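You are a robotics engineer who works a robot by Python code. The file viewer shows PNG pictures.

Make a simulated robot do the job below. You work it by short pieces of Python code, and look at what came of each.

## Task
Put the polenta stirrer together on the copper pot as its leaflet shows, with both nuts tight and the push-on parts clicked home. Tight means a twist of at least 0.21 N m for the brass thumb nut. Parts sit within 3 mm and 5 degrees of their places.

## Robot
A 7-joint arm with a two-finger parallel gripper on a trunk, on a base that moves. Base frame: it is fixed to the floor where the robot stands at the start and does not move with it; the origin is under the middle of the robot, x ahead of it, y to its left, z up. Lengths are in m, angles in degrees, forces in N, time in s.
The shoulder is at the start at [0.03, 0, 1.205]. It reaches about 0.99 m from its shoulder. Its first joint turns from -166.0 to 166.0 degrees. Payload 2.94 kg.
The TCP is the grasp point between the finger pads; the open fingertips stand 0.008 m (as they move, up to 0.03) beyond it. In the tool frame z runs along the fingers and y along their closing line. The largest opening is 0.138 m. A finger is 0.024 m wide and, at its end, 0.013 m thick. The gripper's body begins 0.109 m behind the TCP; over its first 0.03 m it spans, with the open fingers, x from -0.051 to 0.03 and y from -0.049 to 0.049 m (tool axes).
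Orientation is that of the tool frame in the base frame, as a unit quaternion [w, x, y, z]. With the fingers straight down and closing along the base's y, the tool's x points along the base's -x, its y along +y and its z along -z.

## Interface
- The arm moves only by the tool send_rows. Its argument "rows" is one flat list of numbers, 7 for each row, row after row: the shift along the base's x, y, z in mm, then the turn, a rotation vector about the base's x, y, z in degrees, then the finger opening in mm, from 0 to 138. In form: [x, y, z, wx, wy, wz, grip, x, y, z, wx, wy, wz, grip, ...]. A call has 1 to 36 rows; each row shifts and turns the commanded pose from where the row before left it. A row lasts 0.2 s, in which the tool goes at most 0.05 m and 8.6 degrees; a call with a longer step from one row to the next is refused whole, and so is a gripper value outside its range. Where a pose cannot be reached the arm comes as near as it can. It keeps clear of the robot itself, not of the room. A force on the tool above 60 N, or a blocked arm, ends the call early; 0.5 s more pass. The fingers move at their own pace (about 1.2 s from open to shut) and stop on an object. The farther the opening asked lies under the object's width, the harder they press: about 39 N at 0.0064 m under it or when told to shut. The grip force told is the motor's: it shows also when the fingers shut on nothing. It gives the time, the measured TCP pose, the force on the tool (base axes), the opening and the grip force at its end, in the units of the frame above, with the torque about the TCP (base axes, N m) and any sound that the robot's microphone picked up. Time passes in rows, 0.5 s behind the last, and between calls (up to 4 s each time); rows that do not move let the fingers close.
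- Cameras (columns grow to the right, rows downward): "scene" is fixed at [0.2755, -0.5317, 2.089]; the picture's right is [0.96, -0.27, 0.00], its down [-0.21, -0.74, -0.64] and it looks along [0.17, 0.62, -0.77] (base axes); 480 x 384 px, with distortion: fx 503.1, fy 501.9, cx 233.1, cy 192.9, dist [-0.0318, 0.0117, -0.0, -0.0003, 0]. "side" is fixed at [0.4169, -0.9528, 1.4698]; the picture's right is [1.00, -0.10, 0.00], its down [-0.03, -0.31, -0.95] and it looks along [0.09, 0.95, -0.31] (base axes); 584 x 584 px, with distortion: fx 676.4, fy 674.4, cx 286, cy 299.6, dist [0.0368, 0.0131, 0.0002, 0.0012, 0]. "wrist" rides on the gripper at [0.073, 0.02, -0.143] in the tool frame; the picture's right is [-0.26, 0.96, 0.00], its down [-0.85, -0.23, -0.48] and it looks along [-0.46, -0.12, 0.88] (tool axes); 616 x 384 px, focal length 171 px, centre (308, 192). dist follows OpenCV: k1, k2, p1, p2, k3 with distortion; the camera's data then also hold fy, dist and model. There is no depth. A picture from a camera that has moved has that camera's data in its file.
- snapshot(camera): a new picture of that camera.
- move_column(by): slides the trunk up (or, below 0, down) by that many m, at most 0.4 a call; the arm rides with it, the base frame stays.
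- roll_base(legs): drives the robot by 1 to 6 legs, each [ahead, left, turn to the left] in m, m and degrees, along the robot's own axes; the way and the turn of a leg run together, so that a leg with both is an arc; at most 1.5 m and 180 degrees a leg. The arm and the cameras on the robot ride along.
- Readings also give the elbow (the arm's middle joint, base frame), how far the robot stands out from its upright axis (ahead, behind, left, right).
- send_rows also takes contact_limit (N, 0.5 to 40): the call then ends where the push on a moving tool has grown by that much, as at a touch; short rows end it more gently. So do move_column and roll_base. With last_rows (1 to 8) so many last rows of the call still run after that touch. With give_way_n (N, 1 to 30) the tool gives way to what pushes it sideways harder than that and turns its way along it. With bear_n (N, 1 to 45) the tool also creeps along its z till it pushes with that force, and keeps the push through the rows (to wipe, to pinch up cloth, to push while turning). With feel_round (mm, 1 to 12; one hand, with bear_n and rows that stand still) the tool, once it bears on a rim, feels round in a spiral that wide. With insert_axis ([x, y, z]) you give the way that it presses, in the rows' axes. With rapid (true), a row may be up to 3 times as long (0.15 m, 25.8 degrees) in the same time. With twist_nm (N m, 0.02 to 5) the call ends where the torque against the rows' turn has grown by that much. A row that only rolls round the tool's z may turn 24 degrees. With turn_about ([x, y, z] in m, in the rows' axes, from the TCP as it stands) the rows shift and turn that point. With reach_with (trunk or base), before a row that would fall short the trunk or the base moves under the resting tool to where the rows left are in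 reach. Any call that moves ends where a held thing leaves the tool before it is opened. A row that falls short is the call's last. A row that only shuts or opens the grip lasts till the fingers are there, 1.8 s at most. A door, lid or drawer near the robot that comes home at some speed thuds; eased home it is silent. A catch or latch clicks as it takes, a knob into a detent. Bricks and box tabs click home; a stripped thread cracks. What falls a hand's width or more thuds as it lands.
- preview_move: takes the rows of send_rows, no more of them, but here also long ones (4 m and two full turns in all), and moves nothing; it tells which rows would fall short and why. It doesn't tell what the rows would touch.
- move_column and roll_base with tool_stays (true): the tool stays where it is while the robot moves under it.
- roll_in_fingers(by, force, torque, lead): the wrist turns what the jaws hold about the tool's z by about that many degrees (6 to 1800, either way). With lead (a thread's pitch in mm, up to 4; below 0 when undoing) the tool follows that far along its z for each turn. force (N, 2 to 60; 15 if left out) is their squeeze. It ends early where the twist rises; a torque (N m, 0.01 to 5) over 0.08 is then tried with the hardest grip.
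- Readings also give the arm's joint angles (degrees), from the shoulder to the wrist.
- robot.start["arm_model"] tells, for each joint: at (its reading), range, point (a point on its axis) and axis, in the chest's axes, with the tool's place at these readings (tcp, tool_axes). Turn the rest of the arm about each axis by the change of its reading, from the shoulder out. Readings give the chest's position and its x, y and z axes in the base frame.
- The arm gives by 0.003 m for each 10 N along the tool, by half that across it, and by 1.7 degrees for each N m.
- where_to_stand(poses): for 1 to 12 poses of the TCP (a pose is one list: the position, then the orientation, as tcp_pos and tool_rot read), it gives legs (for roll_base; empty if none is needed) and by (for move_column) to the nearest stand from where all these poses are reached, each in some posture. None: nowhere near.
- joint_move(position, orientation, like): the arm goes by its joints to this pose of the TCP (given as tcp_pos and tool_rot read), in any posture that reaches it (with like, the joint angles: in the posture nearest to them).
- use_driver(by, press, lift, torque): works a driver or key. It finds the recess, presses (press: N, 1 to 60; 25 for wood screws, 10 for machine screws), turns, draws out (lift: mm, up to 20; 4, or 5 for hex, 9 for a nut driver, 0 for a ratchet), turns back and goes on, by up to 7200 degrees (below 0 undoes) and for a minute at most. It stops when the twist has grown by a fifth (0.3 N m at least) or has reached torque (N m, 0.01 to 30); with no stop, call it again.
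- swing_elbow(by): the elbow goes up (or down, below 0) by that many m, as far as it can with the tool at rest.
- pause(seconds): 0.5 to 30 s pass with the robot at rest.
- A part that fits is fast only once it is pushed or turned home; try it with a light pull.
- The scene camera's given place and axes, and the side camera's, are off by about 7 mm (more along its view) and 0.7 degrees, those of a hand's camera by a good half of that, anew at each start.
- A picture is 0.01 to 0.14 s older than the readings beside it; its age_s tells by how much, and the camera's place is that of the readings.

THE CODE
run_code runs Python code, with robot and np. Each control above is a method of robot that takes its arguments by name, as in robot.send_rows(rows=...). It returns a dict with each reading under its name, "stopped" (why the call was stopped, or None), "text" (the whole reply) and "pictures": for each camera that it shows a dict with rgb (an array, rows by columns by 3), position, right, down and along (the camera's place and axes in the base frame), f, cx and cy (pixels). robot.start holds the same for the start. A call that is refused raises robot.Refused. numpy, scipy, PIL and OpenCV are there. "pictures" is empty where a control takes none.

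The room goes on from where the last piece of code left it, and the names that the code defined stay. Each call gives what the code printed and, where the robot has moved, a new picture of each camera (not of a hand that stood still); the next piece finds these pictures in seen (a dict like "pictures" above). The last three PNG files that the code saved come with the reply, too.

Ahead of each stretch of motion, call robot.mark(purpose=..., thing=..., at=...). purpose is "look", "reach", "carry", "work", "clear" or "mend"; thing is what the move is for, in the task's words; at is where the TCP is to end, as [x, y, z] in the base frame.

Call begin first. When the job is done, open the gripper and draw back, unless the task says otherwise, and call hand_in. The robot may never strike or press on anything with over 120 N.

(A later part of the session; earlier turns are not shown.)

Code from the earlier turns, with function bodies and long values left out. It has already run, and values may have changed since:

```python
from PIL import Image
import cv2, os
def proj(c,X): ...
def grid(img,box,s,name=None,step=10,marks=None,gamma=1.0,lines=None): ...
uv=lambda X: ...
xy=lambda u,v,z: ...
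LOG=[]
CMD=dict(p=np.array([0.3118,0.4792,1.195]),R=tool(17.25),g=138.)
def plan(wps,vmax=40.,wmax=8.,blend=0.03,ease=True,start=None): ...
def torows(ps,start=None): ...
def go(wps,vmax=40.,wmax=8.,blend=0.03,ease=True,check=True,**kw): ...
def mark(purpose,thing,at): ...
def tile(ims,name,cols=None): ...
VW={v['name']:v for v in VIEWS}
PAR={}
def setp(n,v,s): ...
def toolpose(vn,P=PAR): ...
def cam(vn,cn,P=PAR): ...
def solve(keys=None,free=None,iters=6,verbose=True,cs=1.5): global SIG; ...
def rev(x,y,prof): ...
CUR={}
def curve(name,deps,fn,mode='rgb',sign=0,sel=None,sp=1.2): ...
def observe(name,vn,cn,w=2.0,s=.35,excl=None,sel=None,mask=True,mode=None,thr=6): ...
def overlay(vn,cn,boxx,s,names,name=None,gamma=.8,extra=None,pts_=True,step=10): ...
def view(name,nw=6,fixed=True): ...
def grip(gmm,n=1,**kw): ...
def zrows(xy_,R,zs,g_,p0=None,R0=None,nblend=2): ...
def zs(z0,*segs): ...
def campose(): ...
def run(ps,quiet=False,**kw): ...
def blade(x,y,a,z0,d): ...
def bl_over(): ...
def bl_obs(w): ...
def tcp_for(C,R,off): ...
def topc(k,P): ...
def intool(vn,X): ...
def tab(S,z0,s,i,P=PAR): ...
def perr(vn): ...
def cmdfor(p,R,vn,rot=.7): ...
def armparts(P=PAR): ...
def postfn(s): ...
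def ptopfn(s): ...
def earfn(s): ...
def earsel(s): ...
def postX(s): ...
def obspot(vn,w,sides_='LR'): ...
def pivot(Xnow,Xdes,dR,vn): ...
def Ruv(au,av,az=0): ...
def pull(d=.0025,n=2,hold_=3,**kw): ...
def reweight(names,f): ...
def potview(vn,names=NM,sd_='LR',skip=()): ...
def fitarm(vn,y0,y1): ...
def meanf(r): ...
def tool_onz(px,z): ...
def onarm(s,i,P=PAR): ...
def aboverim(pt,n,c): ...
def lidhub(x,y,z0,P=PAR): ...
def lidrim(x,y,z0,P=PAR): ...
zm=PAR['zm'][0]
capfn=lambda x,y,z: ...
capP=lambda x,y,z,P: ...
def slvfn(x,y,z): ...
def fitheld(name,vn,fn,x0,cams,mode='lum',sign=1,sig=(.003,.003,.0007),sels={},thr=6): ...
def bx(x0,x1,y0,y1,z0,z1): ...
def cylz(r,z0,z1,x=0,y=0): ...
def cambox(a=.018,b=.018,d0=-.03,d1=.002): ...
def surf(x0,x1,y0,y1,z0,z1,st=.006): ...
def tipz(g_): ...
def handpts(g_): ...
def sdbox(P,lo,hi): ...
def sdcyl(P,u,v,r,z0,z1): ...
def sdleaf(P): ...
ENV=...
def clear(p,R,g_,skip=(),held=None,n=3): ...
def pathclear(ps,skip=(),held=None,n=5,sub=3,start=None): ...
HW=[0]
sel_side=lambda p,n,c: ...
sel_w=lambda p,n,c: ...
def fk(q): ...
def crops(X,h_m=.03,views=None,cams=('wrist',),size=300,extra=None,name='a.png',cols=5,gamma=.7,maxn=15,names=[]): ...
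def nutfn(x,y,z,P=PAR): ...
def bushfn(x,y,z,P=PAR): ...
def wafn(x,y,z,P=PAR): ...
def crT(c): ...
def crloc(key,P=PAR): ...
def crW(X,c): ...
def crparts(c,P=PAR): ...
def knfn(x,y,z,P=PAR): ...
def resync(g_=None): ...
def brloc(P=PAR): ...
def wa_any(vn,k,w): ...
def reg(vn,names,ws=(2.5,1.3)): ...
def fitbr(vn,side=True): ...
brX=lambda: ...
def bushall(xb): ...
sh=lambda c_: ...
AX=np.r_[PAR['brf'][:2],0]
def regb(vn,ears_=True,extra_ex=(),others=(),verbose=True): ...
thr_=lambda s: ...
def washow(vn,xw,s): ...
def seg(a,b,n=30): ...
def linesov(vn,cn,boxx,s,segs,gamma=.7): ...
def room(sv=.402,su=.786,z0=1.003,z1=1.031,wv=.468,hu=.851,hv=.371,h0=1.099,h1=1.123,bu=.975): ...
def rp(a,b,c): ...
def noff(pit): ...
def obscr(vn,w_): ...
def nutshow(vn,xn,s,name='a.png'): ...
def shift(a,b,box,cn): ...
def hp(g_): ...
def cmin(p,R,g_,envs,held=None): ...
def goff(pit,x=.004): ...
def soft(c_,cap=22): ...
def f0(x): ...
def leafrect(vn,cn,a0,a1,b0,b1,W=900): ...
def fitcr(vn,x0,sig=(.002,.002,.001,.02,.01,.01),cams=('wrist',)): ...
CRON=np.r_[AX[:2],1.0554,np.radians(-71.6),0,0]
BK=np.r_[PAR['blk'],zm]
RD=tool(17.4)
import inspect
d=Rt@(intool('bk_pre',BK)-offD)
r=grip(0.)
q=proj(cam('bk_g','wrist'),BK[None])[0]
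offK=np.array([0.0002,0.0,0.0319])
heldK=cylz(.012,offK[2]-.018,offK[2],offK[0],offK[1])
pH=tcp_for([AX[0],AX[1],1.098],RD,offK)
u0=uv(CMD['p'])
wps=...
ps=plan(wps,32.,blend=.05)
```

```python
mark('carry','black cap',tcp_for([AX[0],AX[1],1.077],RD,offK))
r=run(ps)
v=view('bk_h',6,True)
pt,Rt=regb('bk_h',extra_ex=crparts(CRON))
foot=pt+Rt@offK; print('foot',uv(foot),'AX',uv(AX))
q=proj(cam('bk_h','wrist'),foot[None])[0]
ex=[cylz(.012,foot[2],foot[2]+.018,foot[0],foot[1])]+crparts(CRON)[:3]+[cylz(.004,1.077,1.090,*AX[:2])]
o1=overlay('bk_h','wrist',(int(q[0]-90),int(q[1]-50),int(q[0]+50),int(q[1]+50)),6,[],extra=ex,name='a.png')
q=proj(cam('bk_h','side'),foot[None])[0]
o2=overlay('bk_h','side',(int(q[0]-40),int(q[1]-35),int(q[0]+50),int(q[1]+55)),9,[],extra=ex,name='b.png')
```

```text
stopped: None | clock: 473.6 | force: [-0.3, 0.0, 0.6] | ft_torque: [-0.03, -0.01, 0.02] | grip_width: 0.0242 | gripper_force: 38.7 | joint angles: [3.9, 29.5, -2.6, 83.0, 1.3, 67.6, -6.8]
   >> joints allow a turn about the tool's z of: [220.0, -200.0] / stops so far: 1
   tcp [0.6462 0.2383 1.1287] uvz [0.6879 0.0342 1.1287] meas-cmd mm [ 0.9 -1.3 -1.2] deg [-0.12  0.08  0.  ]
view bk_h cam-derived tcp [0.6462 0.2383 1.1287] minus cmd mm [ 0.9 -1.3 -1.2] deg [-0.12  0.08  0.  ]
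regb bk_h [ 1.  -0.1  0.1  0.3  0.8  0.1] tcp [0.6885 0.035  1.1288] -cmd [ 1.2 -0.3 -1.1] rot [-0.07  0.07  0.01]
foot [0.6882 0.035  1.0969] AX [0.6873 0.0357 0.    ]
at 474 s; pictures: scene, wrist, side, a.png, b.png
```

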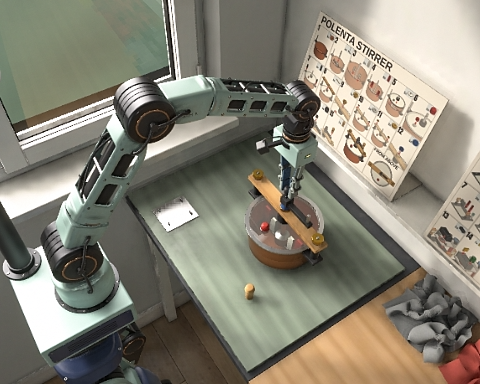

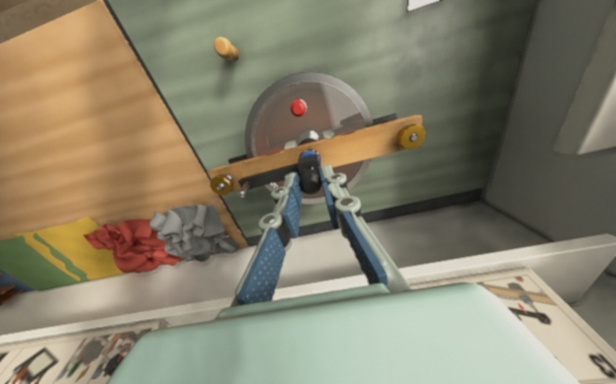

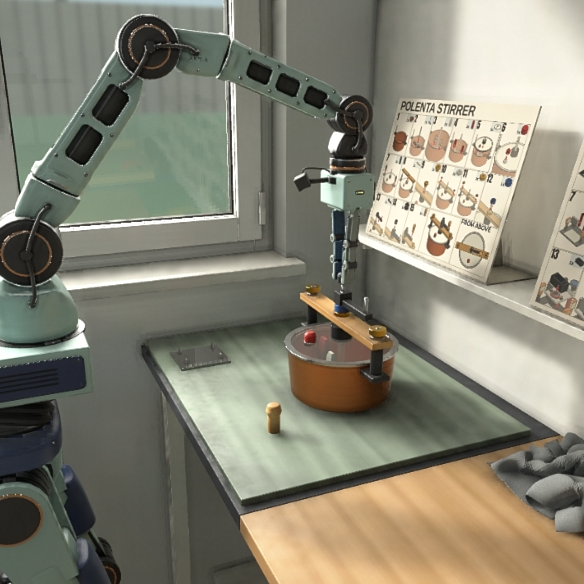

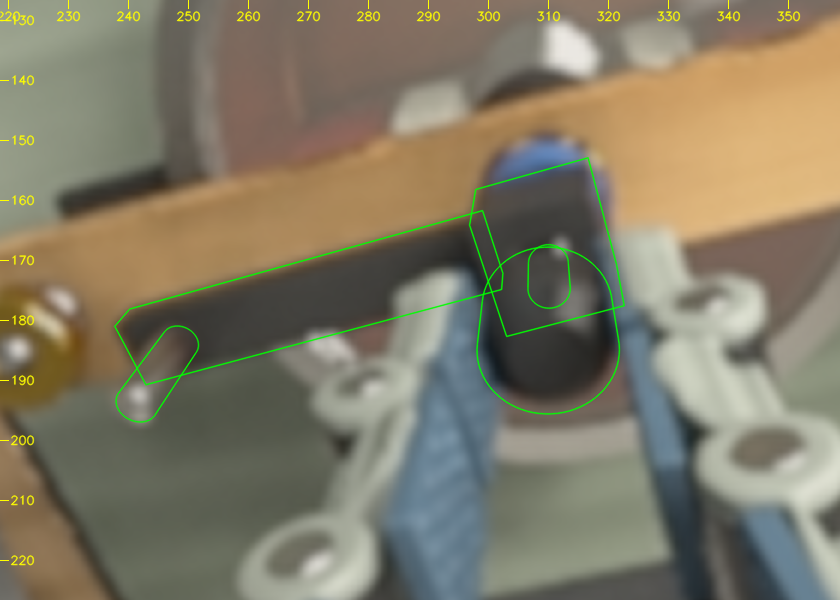

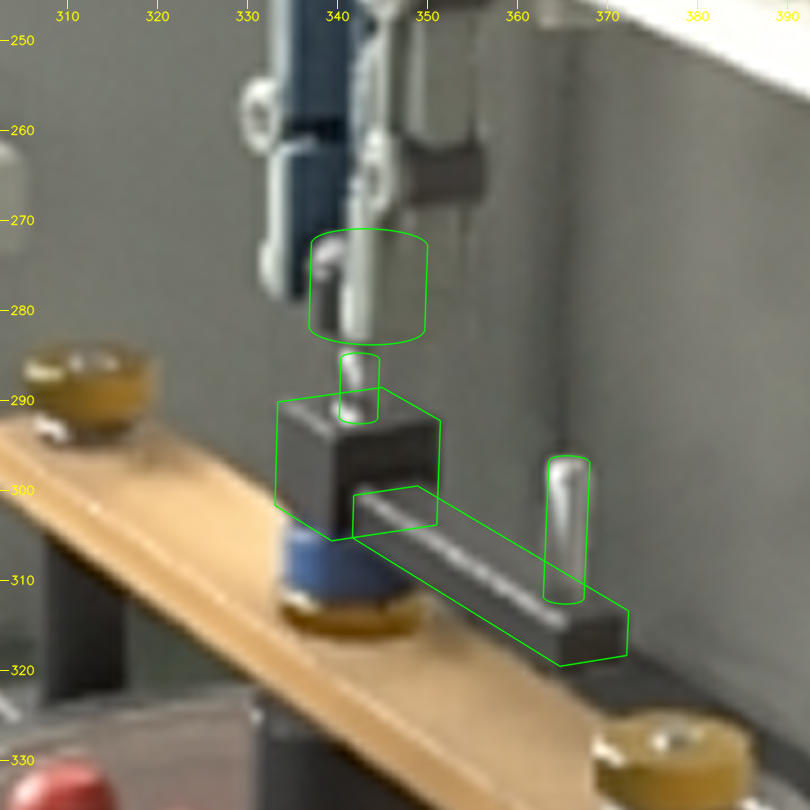

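```python
e=np.r_[AX[:2]-foot[:2],0]; print(e)
tgt=CMD['p']+e
r=run(zrows(tgt[:2],RD,zs(CMD['p'][2],(CMD['p'][2]-.0045,.0023)),0.))
v=view('bk_h2',6,True)
pt,Rt=regb('bk_h2',extra_ex=crparts(CRON))
foot=pt+Rt@offK; print('foot',uv(foot),'AX',uv(AX))
```

```text
[-0.0011  0.0004  0.    ]
stopped: None | clock: 474.4 | force: [0.5, -0.9, -0.9] | ft_torque: [0.02, -0.02, 0.01] | grip_width: 0.0242 | gripper_force: 39.2 | joint angles: [3.8, 29.7, -2.5, 83.4, 1.3, 67.1, -6.7]
   >> joints allow a turn about the tool's z of: [220.0, -200.0] / stops so far: 1
   tcp [0.6456 0.2392 1.1242] uvz [0.6876 0.0352 1.1242] meas-cmd mm [ 1.3 -0.8 -1.2] deg [-0.01  0.14  0.  ]
view bk_h2 cam-derived tcp [0.6456 0.2392 1.1242] minus cmd mm [ 1.3 -0.8 -1.2] deg [-0.01  0.14  0.  ]
regb bk_h2 [ 1.  -0.1  0.   0.3  0.8  0.5] tcp [0.6881 0.0361 1.1247] -cmd [ 1.6  0.2 -0.7] rot [0.04 0.13 0.01]
foot [0.6879 0.0361 1.0928] AX [0.6873 0.0357 0.    ]
at 474 s; pictures: scene, wrist, side
```

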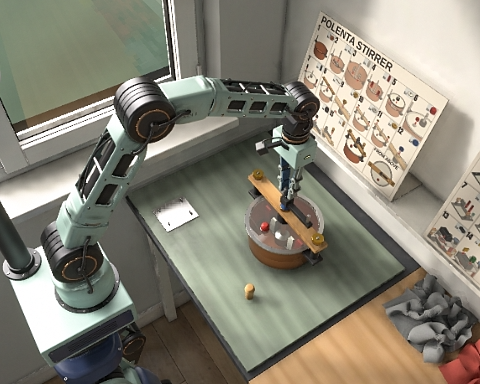

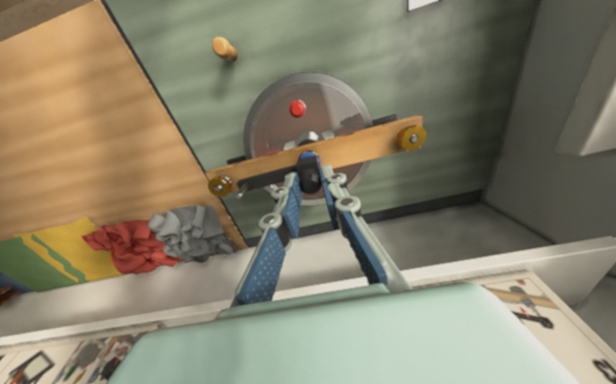

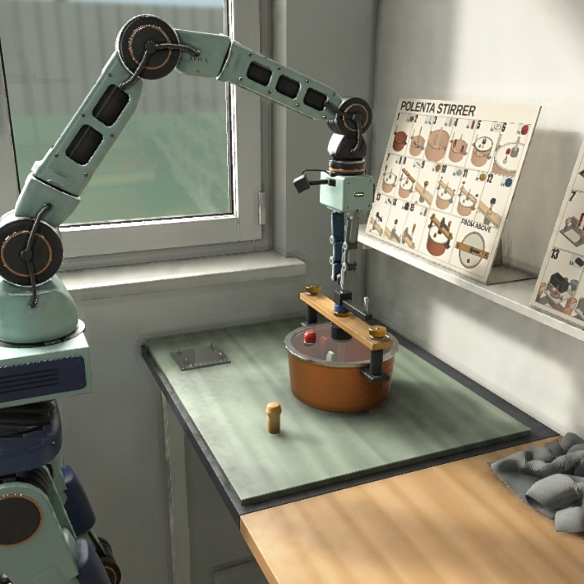

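```python
e=np.r_[AX[:2]-foot[:2],0]*.7
tgt=CMD['p']+e; dz=CMD['p'][2]-foot[2]
mark('work','black cap',[tgt[0],tgt[1],1.077+dz])
r=run(zrows(tgt[:2],RD,zs(CMD['p'][2],(1.072+dz,.0016)),0.),contact_limit=8)
print(r['text'][:700])
v=view('bk_s',6,True)
pt,Rt=regb('bk_s',extra_ex=crparts(CRON))
foot=pt+Rt@offK; print('foot',uv(foot),'AX',uv(AX))
```

```text
stopped: stopped in row 12: the force on the tool changed by as much as was asked; the commanded pose now lies on the row's line, as far along as the tool got | clock: 477.3 | force: [0.2, -1.8, 2.1] | ft_torque: [-0.01, 0.04, 0.01] | grip_width: 0.0242 | gripper_force: 39.1 | joint angles: [3.8, 30.3, -2.5, 84.5, 1.3, 65.3, -6.7]
   >> joints allow a turn about the tool's z of: [220.0, -200.0] / stops so far: 1 / stopped in row 12: the force on the tool changed by as much as was asked; the commanded pose now lies on the row's line, as far along as the tool got
   tcp [0.6447 0.2386 1.1125] uvz [0.6865 0.0348 1.1125] meas-cmd mm [ 0.8 -1.   0. ] deg [-0.13  0.13 -0.05]
clock: 477.3
tcp_pos: [0.6446, 0.2391, 1.1106]
tool_rot: [0.0, -0.151, 0.989, -0.001]
force: [0.2, -1.8, 2.1]
ft_torque: [-0.01, 0.04, 0.01]
grip_width: 0.0242
gripper_force: 39.1
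joint angles: [3.8, 30.3, -2.5, 84.5, 1.3, 65.3, -6.7]
elbow: [0.3211, 0.1748, 1.4997]
joints allow a turn about the tool's z of: [220.0, -200.0]
trunk travel left (down, up): [-0.426, 0.028]
robot x, y, heading: [0.0851, 0.1225, 17.2]
stands out: [0.621, 0.283, 0.283, 0.283]
chest position: [0.0856, 0.1194, 1.2049]
chest axes: [[0.9553, 0.2956, 0.0002], [-0.2956, 0.9553, 0.0001], [-0.0001, -0.0002, 1.0]]
stops so far: 1
stopped in row 12: the force on the tool changed by as much as was asked; the commanded pose no
view bk_s cam-derived tcp [0.6447 0.2386 1.1125] minus cmd mm [ 0.8 -1.   0. ] deg [-0.13  0.13 -0.05]
regb bk_s [ 0.8 -0.9  0.5  1.1  0.9 -0.2] tcp [0.688  0.0354 1.1124] -cmd [ 2.  -0.  -0.2] rot [-0.09  0.08 -0.02]
foot [0.6878 0.0354 1.0805] AX [0.6873 0.0357 0.    ]
at 477 s; pictures: scene, wrist, side
```

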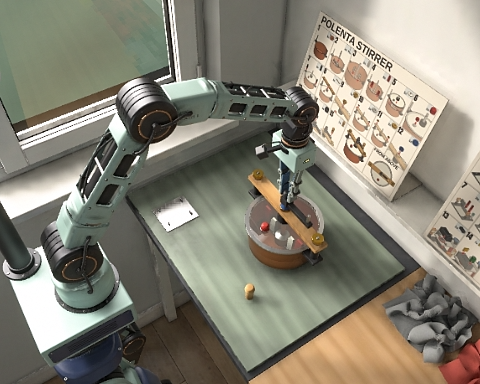

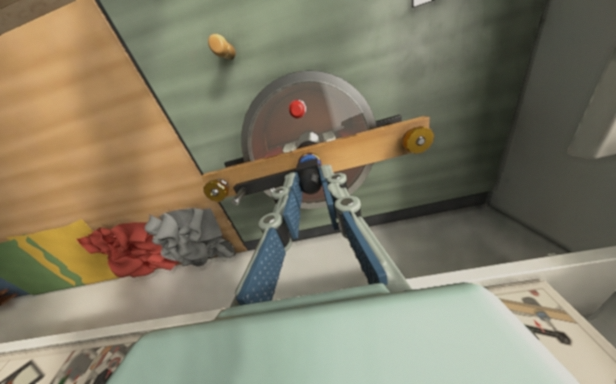

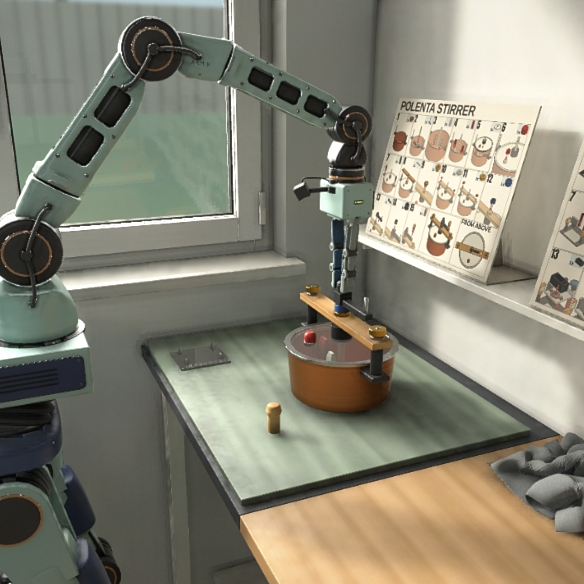

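```python
print(r['text'][600:]); print([k for k in r.keys()])
for L in LOG:
    t=L.get('text','') if isinstance(L,dict) else ''
    if 'snap' in t or 'click' in t:
        print(L.get('clock'),[l for l in t.split('\n') if 'snap' in l or 'click' in l or l.startswith('force') or l.startswith('stopped')])
ex=[cylz(.012,foot[2],foot[2]+.018,foot[0],foot[1])]+crparts(CRON)[:3]
q=proj(cam('bk_s','side'),foot[None])[0]
o2=overlay('bk_s','side',(int(q[0]-25),int(q[1]-25),int(q[0]+35),int(q[1]+35)),14,[],extra=ex,name='b.png')
```

```text
r: 1
stopped in row 12: the force on the tool changed by as much as was asked; the commanded pose now lies on the row's line, as far along as the tool got
['stopped', 'text', 'clock', 'tcp_pos', 'tool_rot', 'force', 'ft_torque', 'grip_width', 'gripper_force', 'joint angles', 'elbow', "joints allow a turn about the tool's z of", 'trunk travel left (down, up)', 'robot x, y, heading', 'stands out', 'chest position', 'chest axes', 'stops so far', 'stopped in row 12', 'pictures']
37.7 ['force: [-1.0, 0.2, -0.1]', 'heard: snap', "stopped in row 17: the force on the tool changed by as much as was asked; the commanded pose now lies on the row's line, as far along as the tool got"]
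54.2 ['force: [0.6, 0.7, 1.1]', 'heard: snap', "stopped in row 16: the force on the tool changed by as much as was asked; the commanded pose now lies on the row's line, as far along as the tool got"]
66.8 ['force: [-1.7, 1.6, 6.3]', 'heard: snap']
85.8 ['force: [-0.5, -0.9, 0.4]', 'heard: snap', "stopped in row 17: the force on the tool changed by as much as was asked; the commanded pose now lies on the row's line, as far along as the tool got"]
115.5 ['force: [0.8, -0.7, -2.2]', 'heard: snap', "stopped in row 16: the force on the tool changed by as much as was asked; the commanded pose now lies on the row's line, as far along as the tool got"]
at 477 s; pictures: b.png
```

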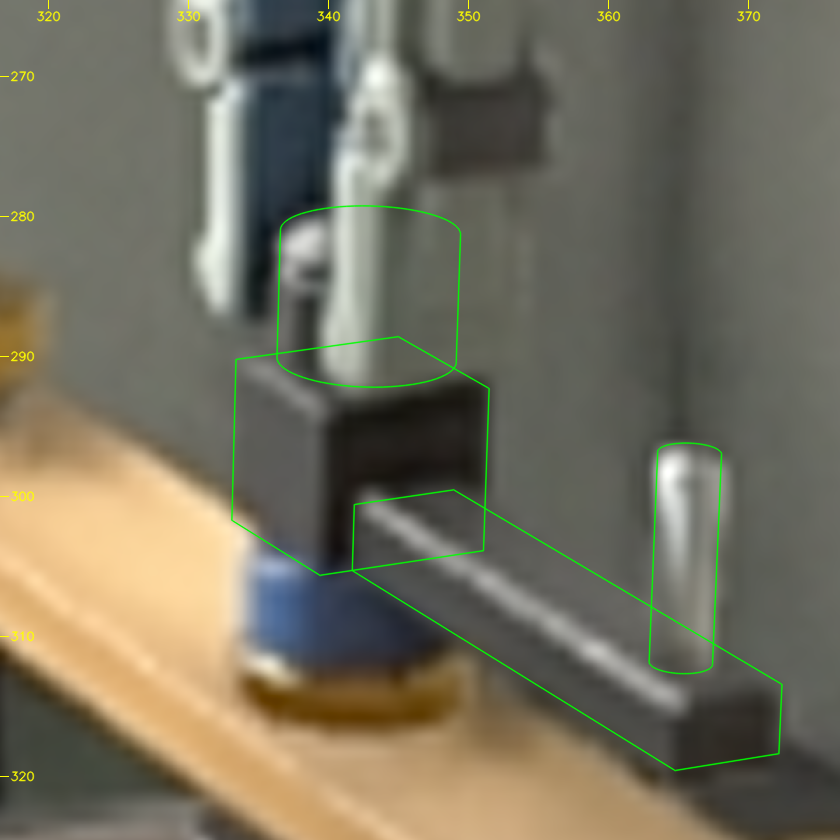

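```python
p0=CMD['p'].copy()
r=run(zrows(p0[:2],RD,zs(p0[2],(p0[2]-.0115,.0012)),0.),contact_limit=20)
print([l for l in r['text'].split('\n') if l.startswith(('heard','force','stopped','tcp_pos'))])
v=view('bk_s2',6,True)
pt,Rt=regb('bk_s2',extra_ex=crparts(CRON))
foot=pt+Rt@offK; print('foot',uv(foot),'AX',uv(AX))
ex=[cylz(.012,foot[2],foot[2]+.018,foot[0],foot[1])]+crparts(CRON)[:3]
q=proj(cam('bk_s2','side'),foot[None])[0]
o2=overlay('bk_s2','side',(317,265,377,325),14,[],extra=ex,name='b.png')
```

```text
stopped: None | clock: 479.4 | force: [-0.7, -2.4, 17.2] | ft_torque: [-0.06, 0.09, 0.02] | grip_width: 0.0242 | gripper_force: 38.5 | joint angles: [3.8, 30.6, -2.5, 84.5, 1.3, 64.9, -6.8]
   >> joints allow a turn about the tool's z of: [220.0, -200.0] / heard: snap / stops so far: 1
   tcp [0.646  0.2402 1.1119] uvz [0.6883 0.036  1.1119] meas-cmd mm [ 2.1  0.6 10.8] deg [-0.05 -0.05  0.03]
['tcp_pos: [0.6455, 0.2378, 1.1107]', 'force: [-0.7, -2.4, 17.2]', 'heard: snap']
view bk_s2 cam-derived tcp [0.646  0.2402 1.1119] minus cmd mm [ 2.1  0.6 10.8] deg [-0.05 -0.05  0.03]
regb bk_s2 [-0.1  0.4 -1.2 -0.1 -0.2 -0.6] tcp [0.688  0.0357 1.1112] -cmd [ 1.9  0.3 10.2] rot [-0.05 -0.03 -0.03]
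foot [0.6878 0.0357 1.0793] AX [0.6873 0.0357 0.    ]
at 479 s; pictures: scene, wrist, side, b.png
```

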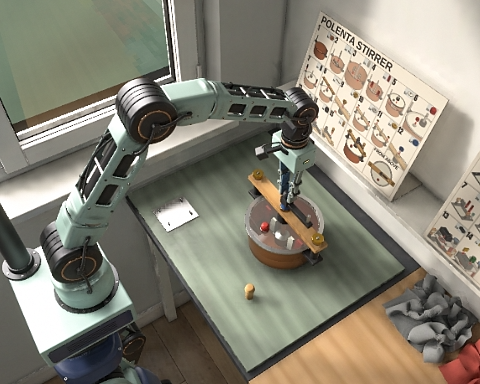

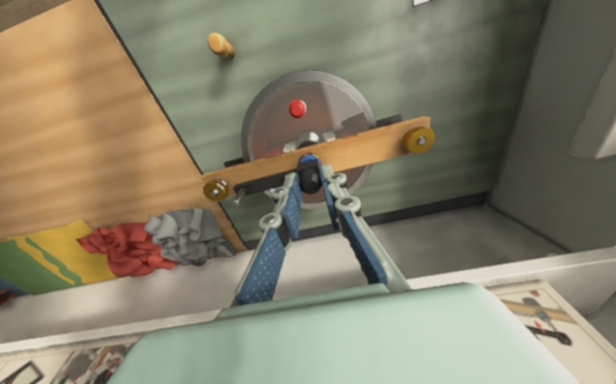

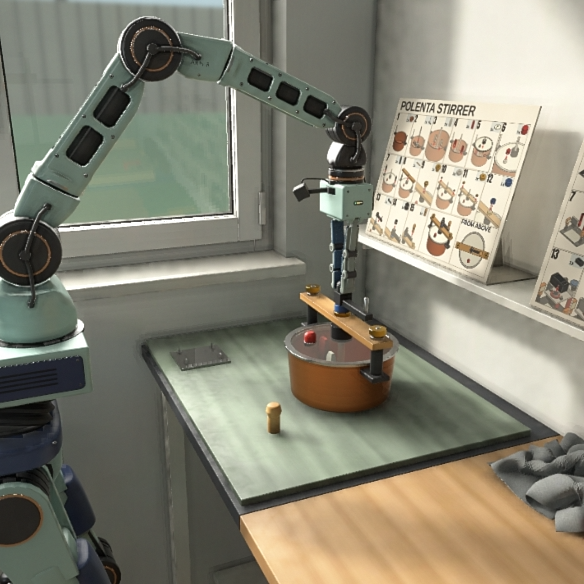

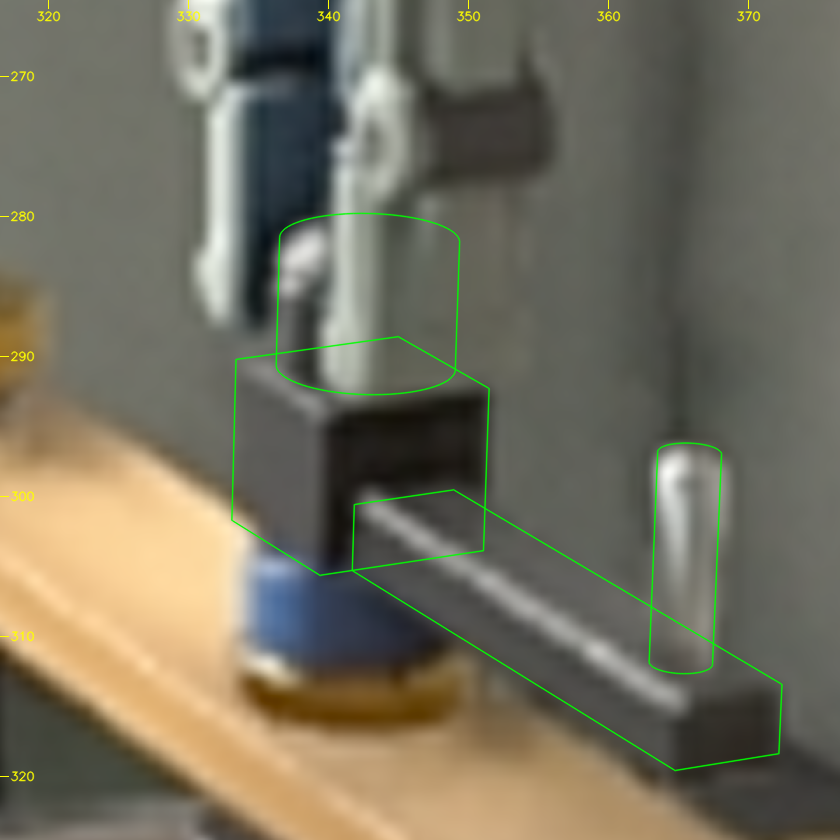

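```python
p0=CMD['p'].copy(); zrest=p0[2]+.0108
rows=zrows(p0[:2],RD,zs(p0[2],(zrest,.004),(zrest+.0028,.0014)),0.)
rows+= [rows[-1]]*3
r=run(rows)
print([l for l in r['text'].split('\n') if l.startswith(('heard','force','mean','stopped','tcp_pos'))])
v=view('bk_p',6,True)
pt,Rt=regb('bk_p',extra_ex=crparts(CRON))
foot=pt+Rt@offK; print('foot',uv(foot),'AX',uv(AX))
ex=[cylz(.012,foot[2],foot[2]+.018,foot[0],foot[1])]+crparts(CRON)[:3]
o2=overlay('bk_p','side',(317,265,377,325),14,[],extra=ex,name='b.png')
```

```text
stopped: None | clock: 481.1 | force: [0.0, 0.4, -5.4] | ft_torque: [0.03, 0.0, 0.05] | grip_width: 0.0242 | gripper_force: 39.1 | joint angles: [3.8, 30.1, -2.5, 84.5, 1.3, 65.5, -6.7]
   >> mean force: [-0.08, 0.21, -5.15] / joints allow a turn about the tool's z of: [220.0, -200.0] / stops so far: 1
   tcp [0.6448 0.2401 1.1139] uvz [0.6871 0.0362 1.1139] meas-cmd mm [ 0.9  0.5 -0.7] deg [ 0.01  0.19 -0.01]
['tcp_pos: [0.6452, 0.2397, 1.1124]', 'force: [0.0, 0.4, -5.4]', 'mean force: [-0.08, 0.21, -5.15]']
view bk_p cam-derived tcp [0.6448 0.2401 1.1139] minus cmd mm [ 0.9  0.5 -0.7] deg [ 0.01  0.19 -0.01]
regb bk_p [-0.2 -0.4  0.   0.6  0.  -0.3] tcp [0.6878 0.036  1.1137] -cmd [ 1.6  0.5 -0.9] rot [-0.01  0.17 -0.  ]
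foot [0.6875 0.036  1.0818] AX [0.6873 0.0357 0.    ]
at 481 s; pictures: scene, wrist, side, b.png
```

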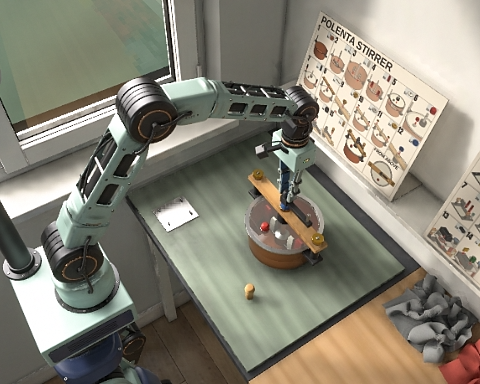

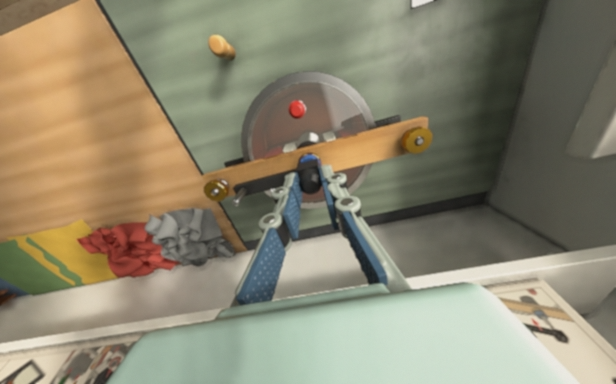

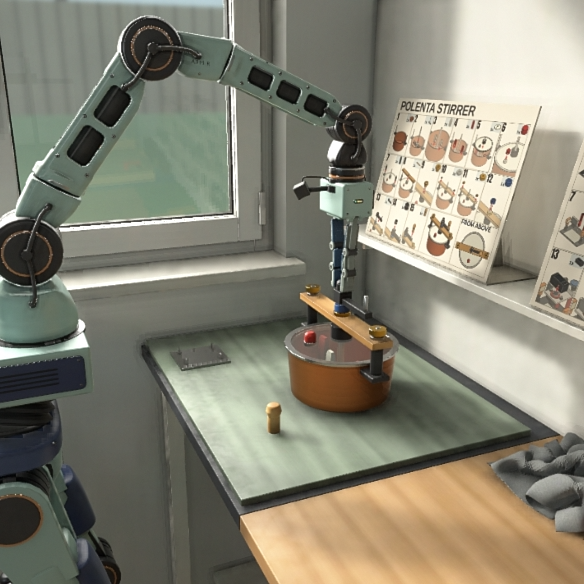

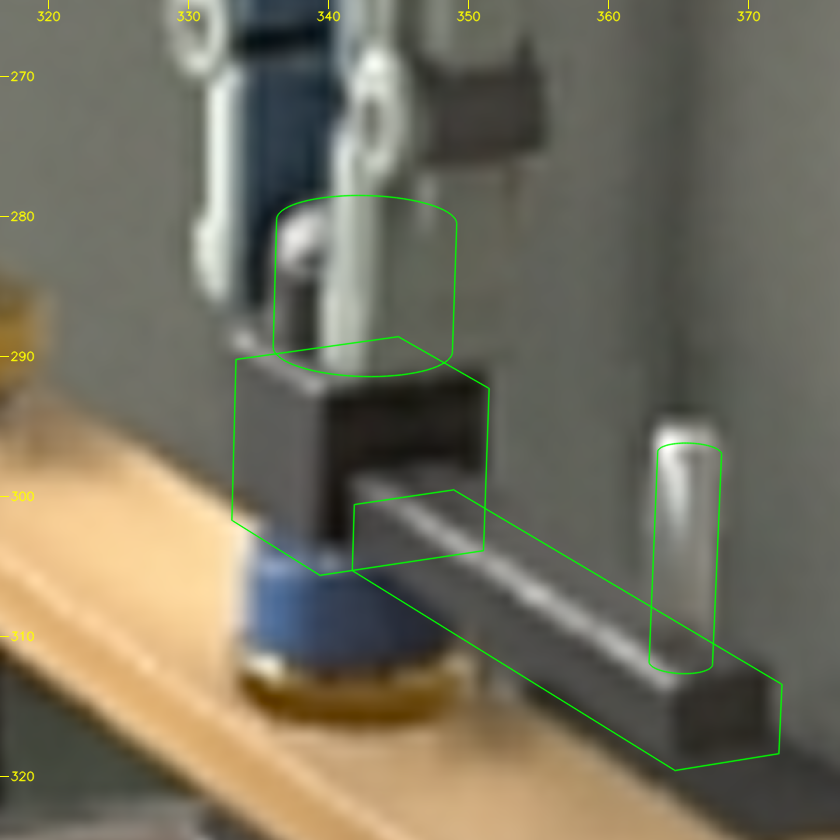

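```python
print(PAR.get('kn'), CUR.get('kn'))
KN=np.r_[PAR['kn'][:2],zm+.026]
ims=[]
for vn,cn,h in (('bk_g','wrist',45),('bk_p','wrist',25),('bk_p','side',25),('bk_p','scene',18)):
    q=proj(cam(vn,cn),KN[None])[0]
    b=(int(q[0]-h),int(q[1]-h),int(q[0]-h)+2*h,int(q[1]-h)+2*h)
    ims.append(grid(VW[vn][cn]['mean'],b,int(round(450/(2*h))),None,10))
ims=[cv2.resize(i,(450,450)) for i in ims]
Image.fromarray(np.vstack([np.hstack(ims[:2]),np.hstack(ims[2:])])).save('a.png')
```

```text
[0.502  0.0934] None
at 481 s; pictures: a.png
```

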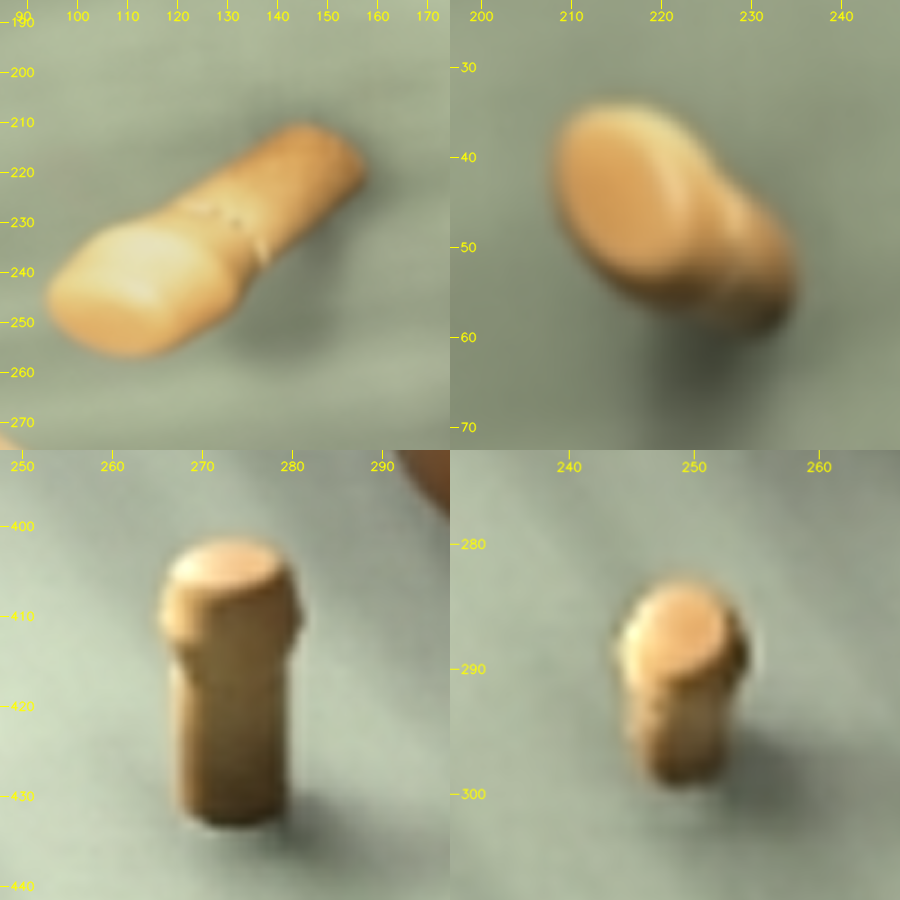

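```python
zm=float(PAR['zm'][0])
setp('kn2',PAR['kn'][:2],.004); setp('kd2',[.0105,.0135,.0105,.031,.041,.052],[.002,.002,.002,.004,.004,.004])
def kstem(x,y,z,P=PAR): r0,r1,r2,h0,h1,h2=P['kd2']; return rev(x,y,[(r0-.0007,z),(r0,z+.0007),(r0,z+h0)])
def kbulb(x,y,z,P=PAR): r0,r1,r2,h0,h1,h2=P['kd2']; return rev(x,y,[(r0,z+h0),(r1,z+h1),(r2,z+h2)])
curve('kst',['kn2','kd2','zm'],lambda P:kstem(*P['kn2'],P['zm'][0],P),'rgb',0)
curve('kbu',['kn2','kd2','zm'],lambda P:kbulb(*P['kn2'],P['zm'][0],P),'rgb',0)
VC=[('bk_at','wrist'),('bk_pre','wrist'),('bk_p','wrist'),('bk_h','wrist'),('bk_p','side'),('bk_h','side'),('bk_p','scene')]
for w_ in (3,2,1.3):
    for vn,cn in VC:
        observe('kst',vn,cn,w_,excl=[CUR['kbu']['fn'](PAR)]); observe('kbu',vn,cn,w_,excl=[CUR['kst']['fn'](PAR)])
    solve(iters=5,free=['kn2','kd2'],verbose=False)
print(uv(np.r_[PAR['kn2'],zm]),PAR['kd2'],SIG['kn2'],SIG['kd2'])
KN=np.r_[PAR['kn2'],zm+.026]
ims=[]
for vn,cn,h in (('bk_at','wrist',45),('bk_p','wrist',25),('bk_p','side',25),('bk_p','scene',18)):
    q=proj(cam(vn,cn),KN[None])[0]
    b=(int(q[0]-h),int(q[1]-h),int(q[0]-h)+2*h,int(q[1]-h)+2*h)
    ims.append(overlay(vn,cn,b,int(round(450/(2*h))),['kst','kbu']))
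tile(ims,'a.png',2)
```

```text
[ 0.5064 -0.0615  0.8718] [0.0099 0.0135 0.0094 0.031  0.0422 0.0525] [0.     0.0001] [0.     0.0001 0.0001 0.004  0.0002 0.0001]
at 481 s; pictures: a.png
```

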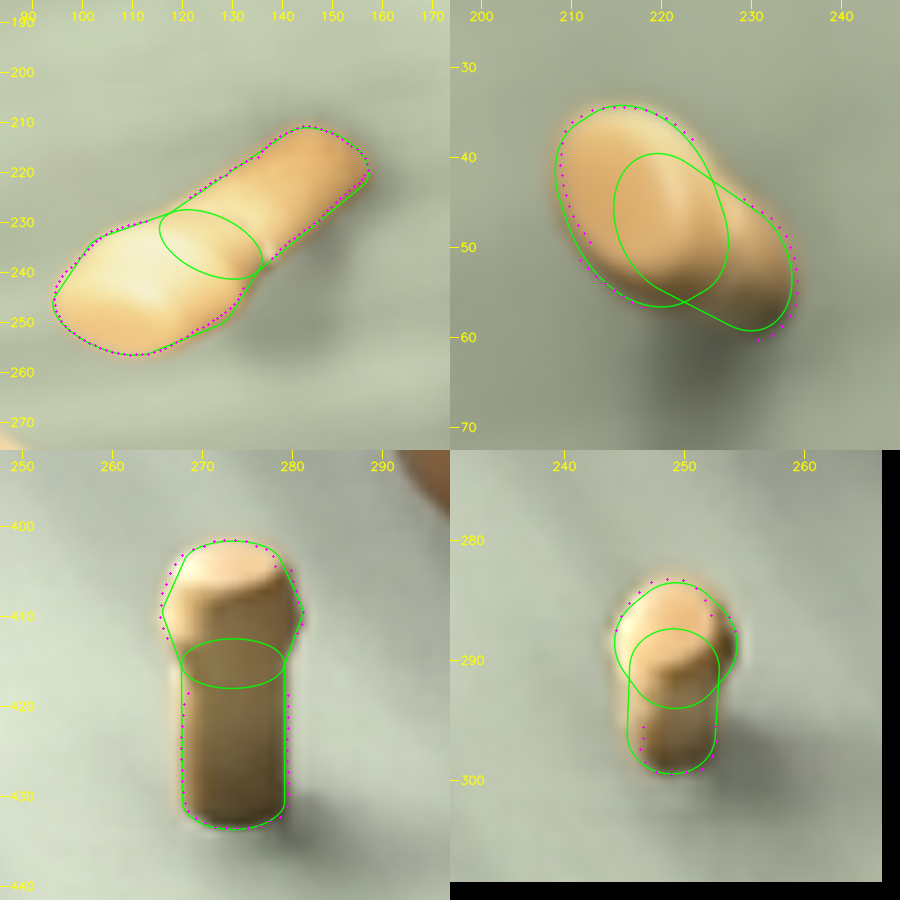

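```python
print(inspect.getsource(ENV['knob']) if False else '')
def sdcyl(c,r,z0,z1):
    cu=uv(np.r_[c[:2],0])
    def f(P):
        a=np.hypot(P[:,0]-cu[0],P[:,1]-cu[1])-r; b=np.maximum(z0-P[:,2],P[:,2]-z1)
        return np.where((a>0)&(b>0),np.hypot(a,b),np.maximum(a,b))
    return f
KF=np.r_[PAR['kn2'],zm]
ENV['knob']=sdcyl(KF,.0135,zm,zm+.0525)
ENV['blk']=sdcyl(AX,.012,1.078,1.0975)
offN=np.array([0,0,.050])    # knob foot in tool
pset=CMD['p']-[0,0,.003]
pHN=tcp_for(KF,RD,offN)+[0,0,.032]
u0=uv(pset); uk=uv(pHN)
st=dict(p=pset,R=RD,g=38.)
psC=plan([(pset+[0,0,.030],RD,42.)],16.,start=st)
wpsN=[(pset+[0,0,.036],RD,44.),(xy(.60,-.012,1.135),RD,44.),(xy(uk[0]+.004,uk[1]+.002,1.05),RD,44.),(pHN,RD,44.)]
psN=plan(wpsN,34.,blend=.05,start=st)
HW[0]=0
print(len(psN),pathclear(psN,start=st,n=8))
for p in psN: print(uv(p[0]),p[2])
```

```text
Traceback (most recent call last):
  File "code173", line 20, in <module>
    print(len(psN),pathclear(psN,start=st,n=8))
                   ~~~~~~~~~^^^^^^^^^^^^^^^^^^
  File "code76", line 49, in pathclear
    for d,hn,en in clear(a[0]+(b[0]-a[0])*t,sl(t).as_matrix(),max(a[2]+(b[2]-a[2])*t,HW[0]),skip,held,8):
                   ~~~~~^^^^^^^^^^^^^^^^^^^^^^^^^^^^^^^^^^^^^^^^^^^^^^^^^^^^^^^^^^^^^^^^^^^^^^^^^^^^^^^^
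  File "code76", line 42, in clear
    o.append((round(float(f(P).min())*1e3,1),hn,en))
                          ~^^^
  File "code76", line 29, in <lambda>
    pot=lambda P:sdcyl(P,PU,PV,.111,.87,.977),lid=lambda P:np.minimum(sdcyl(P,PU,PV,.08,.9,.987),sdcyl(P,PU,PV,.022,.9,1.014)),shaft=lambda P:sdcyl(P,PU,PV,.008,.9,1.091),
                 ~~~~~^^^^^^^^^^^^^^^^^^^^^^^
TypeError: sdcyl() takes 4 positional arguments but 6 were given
at 481 s; pictures: none, as the robot has not moved
```

```python
def sdcyl(P,u_,v_,r,z0,z1):
    a=np.hypot(P[:,0]-u_,P[:,1]-v_)-r; b=np.maximum(z0-P[:,2],P[:,2]-z1)
    return np.where((a>0)&(b>0),np.hypot(a,b),np.maximum(a,b))
_k=uv(KF); _a=uv(AX)
ENV['knob']=lambda P:sdcyl(P,_k[0],_k[1],.0135,zm,zm+.0525)
ENV['blk']=lambda P:sdcyl(P,_a[0],_a[1],.012,1.078,1.0975)
print(len(psN),pathclear(psN,start=st,n=8))
for p in psN: print(uv(p[0]),p[2])
print(robot.preview_move(rows=torows(psN))['text'][:300])
```

```text
13 [(7.0, 0, 'tips', 'blk'), (8.5, 12, 'tips', 'knob'), (9.8, 0, 'tips', 'crank'), (10.7, 0, 'tips', 'shaft'), (12.6, 0, 'knuck', 'blk'), (20.1, 0, 'knuck', 'shaft'), (23.1, 12, 'knuck', 'knob'), (30.2, 0, 'knuck', 'crank')]
[0.6861 0.0361 1.1245] 40.15286202049443
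[0.6813 0.0334 1.1441] 44.0
[0.6557 0.0191 1.1432] 44.0
[0.6279 0.0036 1.1386] 44.0
[ 0.6019 -0.0107  1.1291] 44.0
[ 0.5781 -0.0236  1.1137] 44.0
[ 0.5561 -0.0353  1.0934] 44.0
[ 0.5345 -0.0468  1.0725] 44.0
[ 0.5184 -0.0553  1.0485] 44.0
[ 0.5099 -0.0598  1.0203] 44.0
[ 0.5079 -0.0608  0.9884] 44.0
[ 0.5069 -0.0613  0.9654] 44.0
[ 0.5064 -0.0615  0.9538] 44.0
every row is in reach
at 481 s; pictures: scene, wrist, side
```

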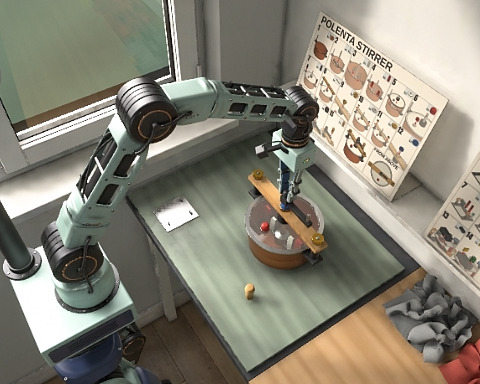

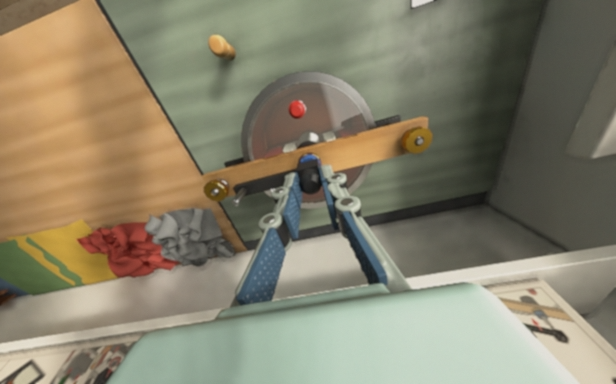

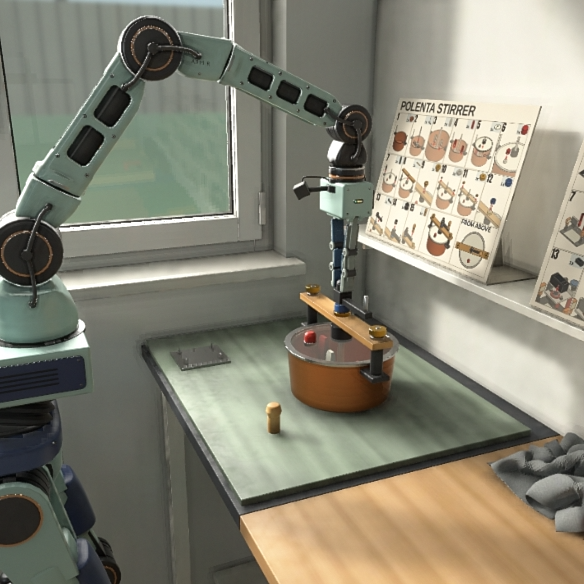

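```python
r=run(zrows(pset[:2],RD,zs(CMD['p'][2],(pset[2],.0015)),0.))
mark('clear','black cap',pset+[0,0,.036])
r=grip(38.)
mark('reach','wooden knob',tcp_for(KF,RD,offN))
psN=plan(wpsN,34.,blend=.05)
pc=pathclear(psN); print(pc)
assert pc[0][0]>5
r=run(psN)
v=view('kn_pre',6,True)
for w_ in (3,2,1.3):
    observe('kst','kn_pre','wrist',w_,excl=[CUR['kbu']['fn'](PAR)]); observe('kbu','kn_pre','wrist',w_,excl=[CUR['kst']['fn'](PAR)])
    solve(iters=4,free=['v_kn_pre'],verbose=False)
print(PAR['v_kn_pre']*1e3,intool('kn_pre',KF),intool('kn_pre',KF+[0,0,.042]))
q=proj(cam('kn_pre','wrist'),(KF+[0,0,.03])[None])[0]
o=overlay('kn_pre','wrist',(int(q[0]-50),int(q[1]-45),int(q[0]+50),int(q[1]+45)),8,['kst','kbu'],name='a.png')
ex=[cylz(.012,1.079,1.097,*AX[:2])]+crparts(CRON)[:3]
o2=overlay('kn_pre','side',(317,265,377,325),14,[],extra=ex,name='b.png')
```

```text
stopped: None | clock: 481.7 | force: [-0.2, 1.0, -2.4] | ft_torque: [0.01, 0.02, 0.03] | grip_width: 0.0242 | gripper_force: 39.2 | joint angles: [3.9, 30.4, -2.5, 84.6, 1.4, 65.2, -6.8]
   >> joints allow a turn about the tool's z of: [220.0, -200.0] / stops so far: 1
   tcp [0.6462 0.2403 1.1098] uvz [0.6885 0.036  1.1098] meas-cmd mm [ 2.3  0.7 -1.8] deg [ 0.01  0.16 -0.07]
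stopped: None | clock: 482.5 | force: [-0.8, 0.0, 0.3] | ft_torque: [-0.03, 0.04, -0.02] | grip_width: 0.0382 | gripper_force: 0.0 | joint angles: [3.9, 30.3, -2.5, 84.5, 1.4, 65.3, -6.9]
   >> mean force: [-0.24, 0.11, -1.28] / joints allow a turn about the tool's z of: [220.0, -200.0] / stops so far: 1
   tcp [0.6455 0.2396 1.1117] uvz [0.6876 0.0356 1.1117] meas-cmd mm [1.6 0.1 0.1] deg [ 0.01  0.05 -0.02]
[(7.0, 0, 'tips', 'blk'), (8.5, 12, 'tips', 'knob'), (9.8, 0, 'tips', 'crank'), (10.7, 0, 'tips', 'shaft'), (12.6, 0, 'knuck', 'blk')]
stopped: None | clock: 485.6 | force: [-0.3, 0.1, -0.3] | ft_torque: [0.02, 0.04, 0.02] | grip_width: 0.0439 | gripper_force: 0.1 | joint angles: [18.1, 26.6, -5.3, 124.1, 4.9, 29.6, -27.3]
   >> joints allow a turn about the tool's z of: [250.0, -210.0] / stops so far: 1
   tcp [0.5035 0.0929 0.9526] uvz [ 0.5083 -0.0619  0.9526] meas-cmd mm [ 1.9  0.2 -1.2] deg [ 0.06  0.28 -0.04]
view kn_pre cam-derived tcp [0.5035 0.0929 0.9526] minus cmd mm [ 1.9  0.2 -1.2] deg [ 0.06  0.28 -0.04]
[-0.7182 -0.8183 -0.3157  0.6363 -1.0442  0.097 ] [0.0019 0.0016 0.081 ] [0.002  0.0016 0.039 ]
at 486 s; pictures: scene, wrist, side, a.png, b.png
```

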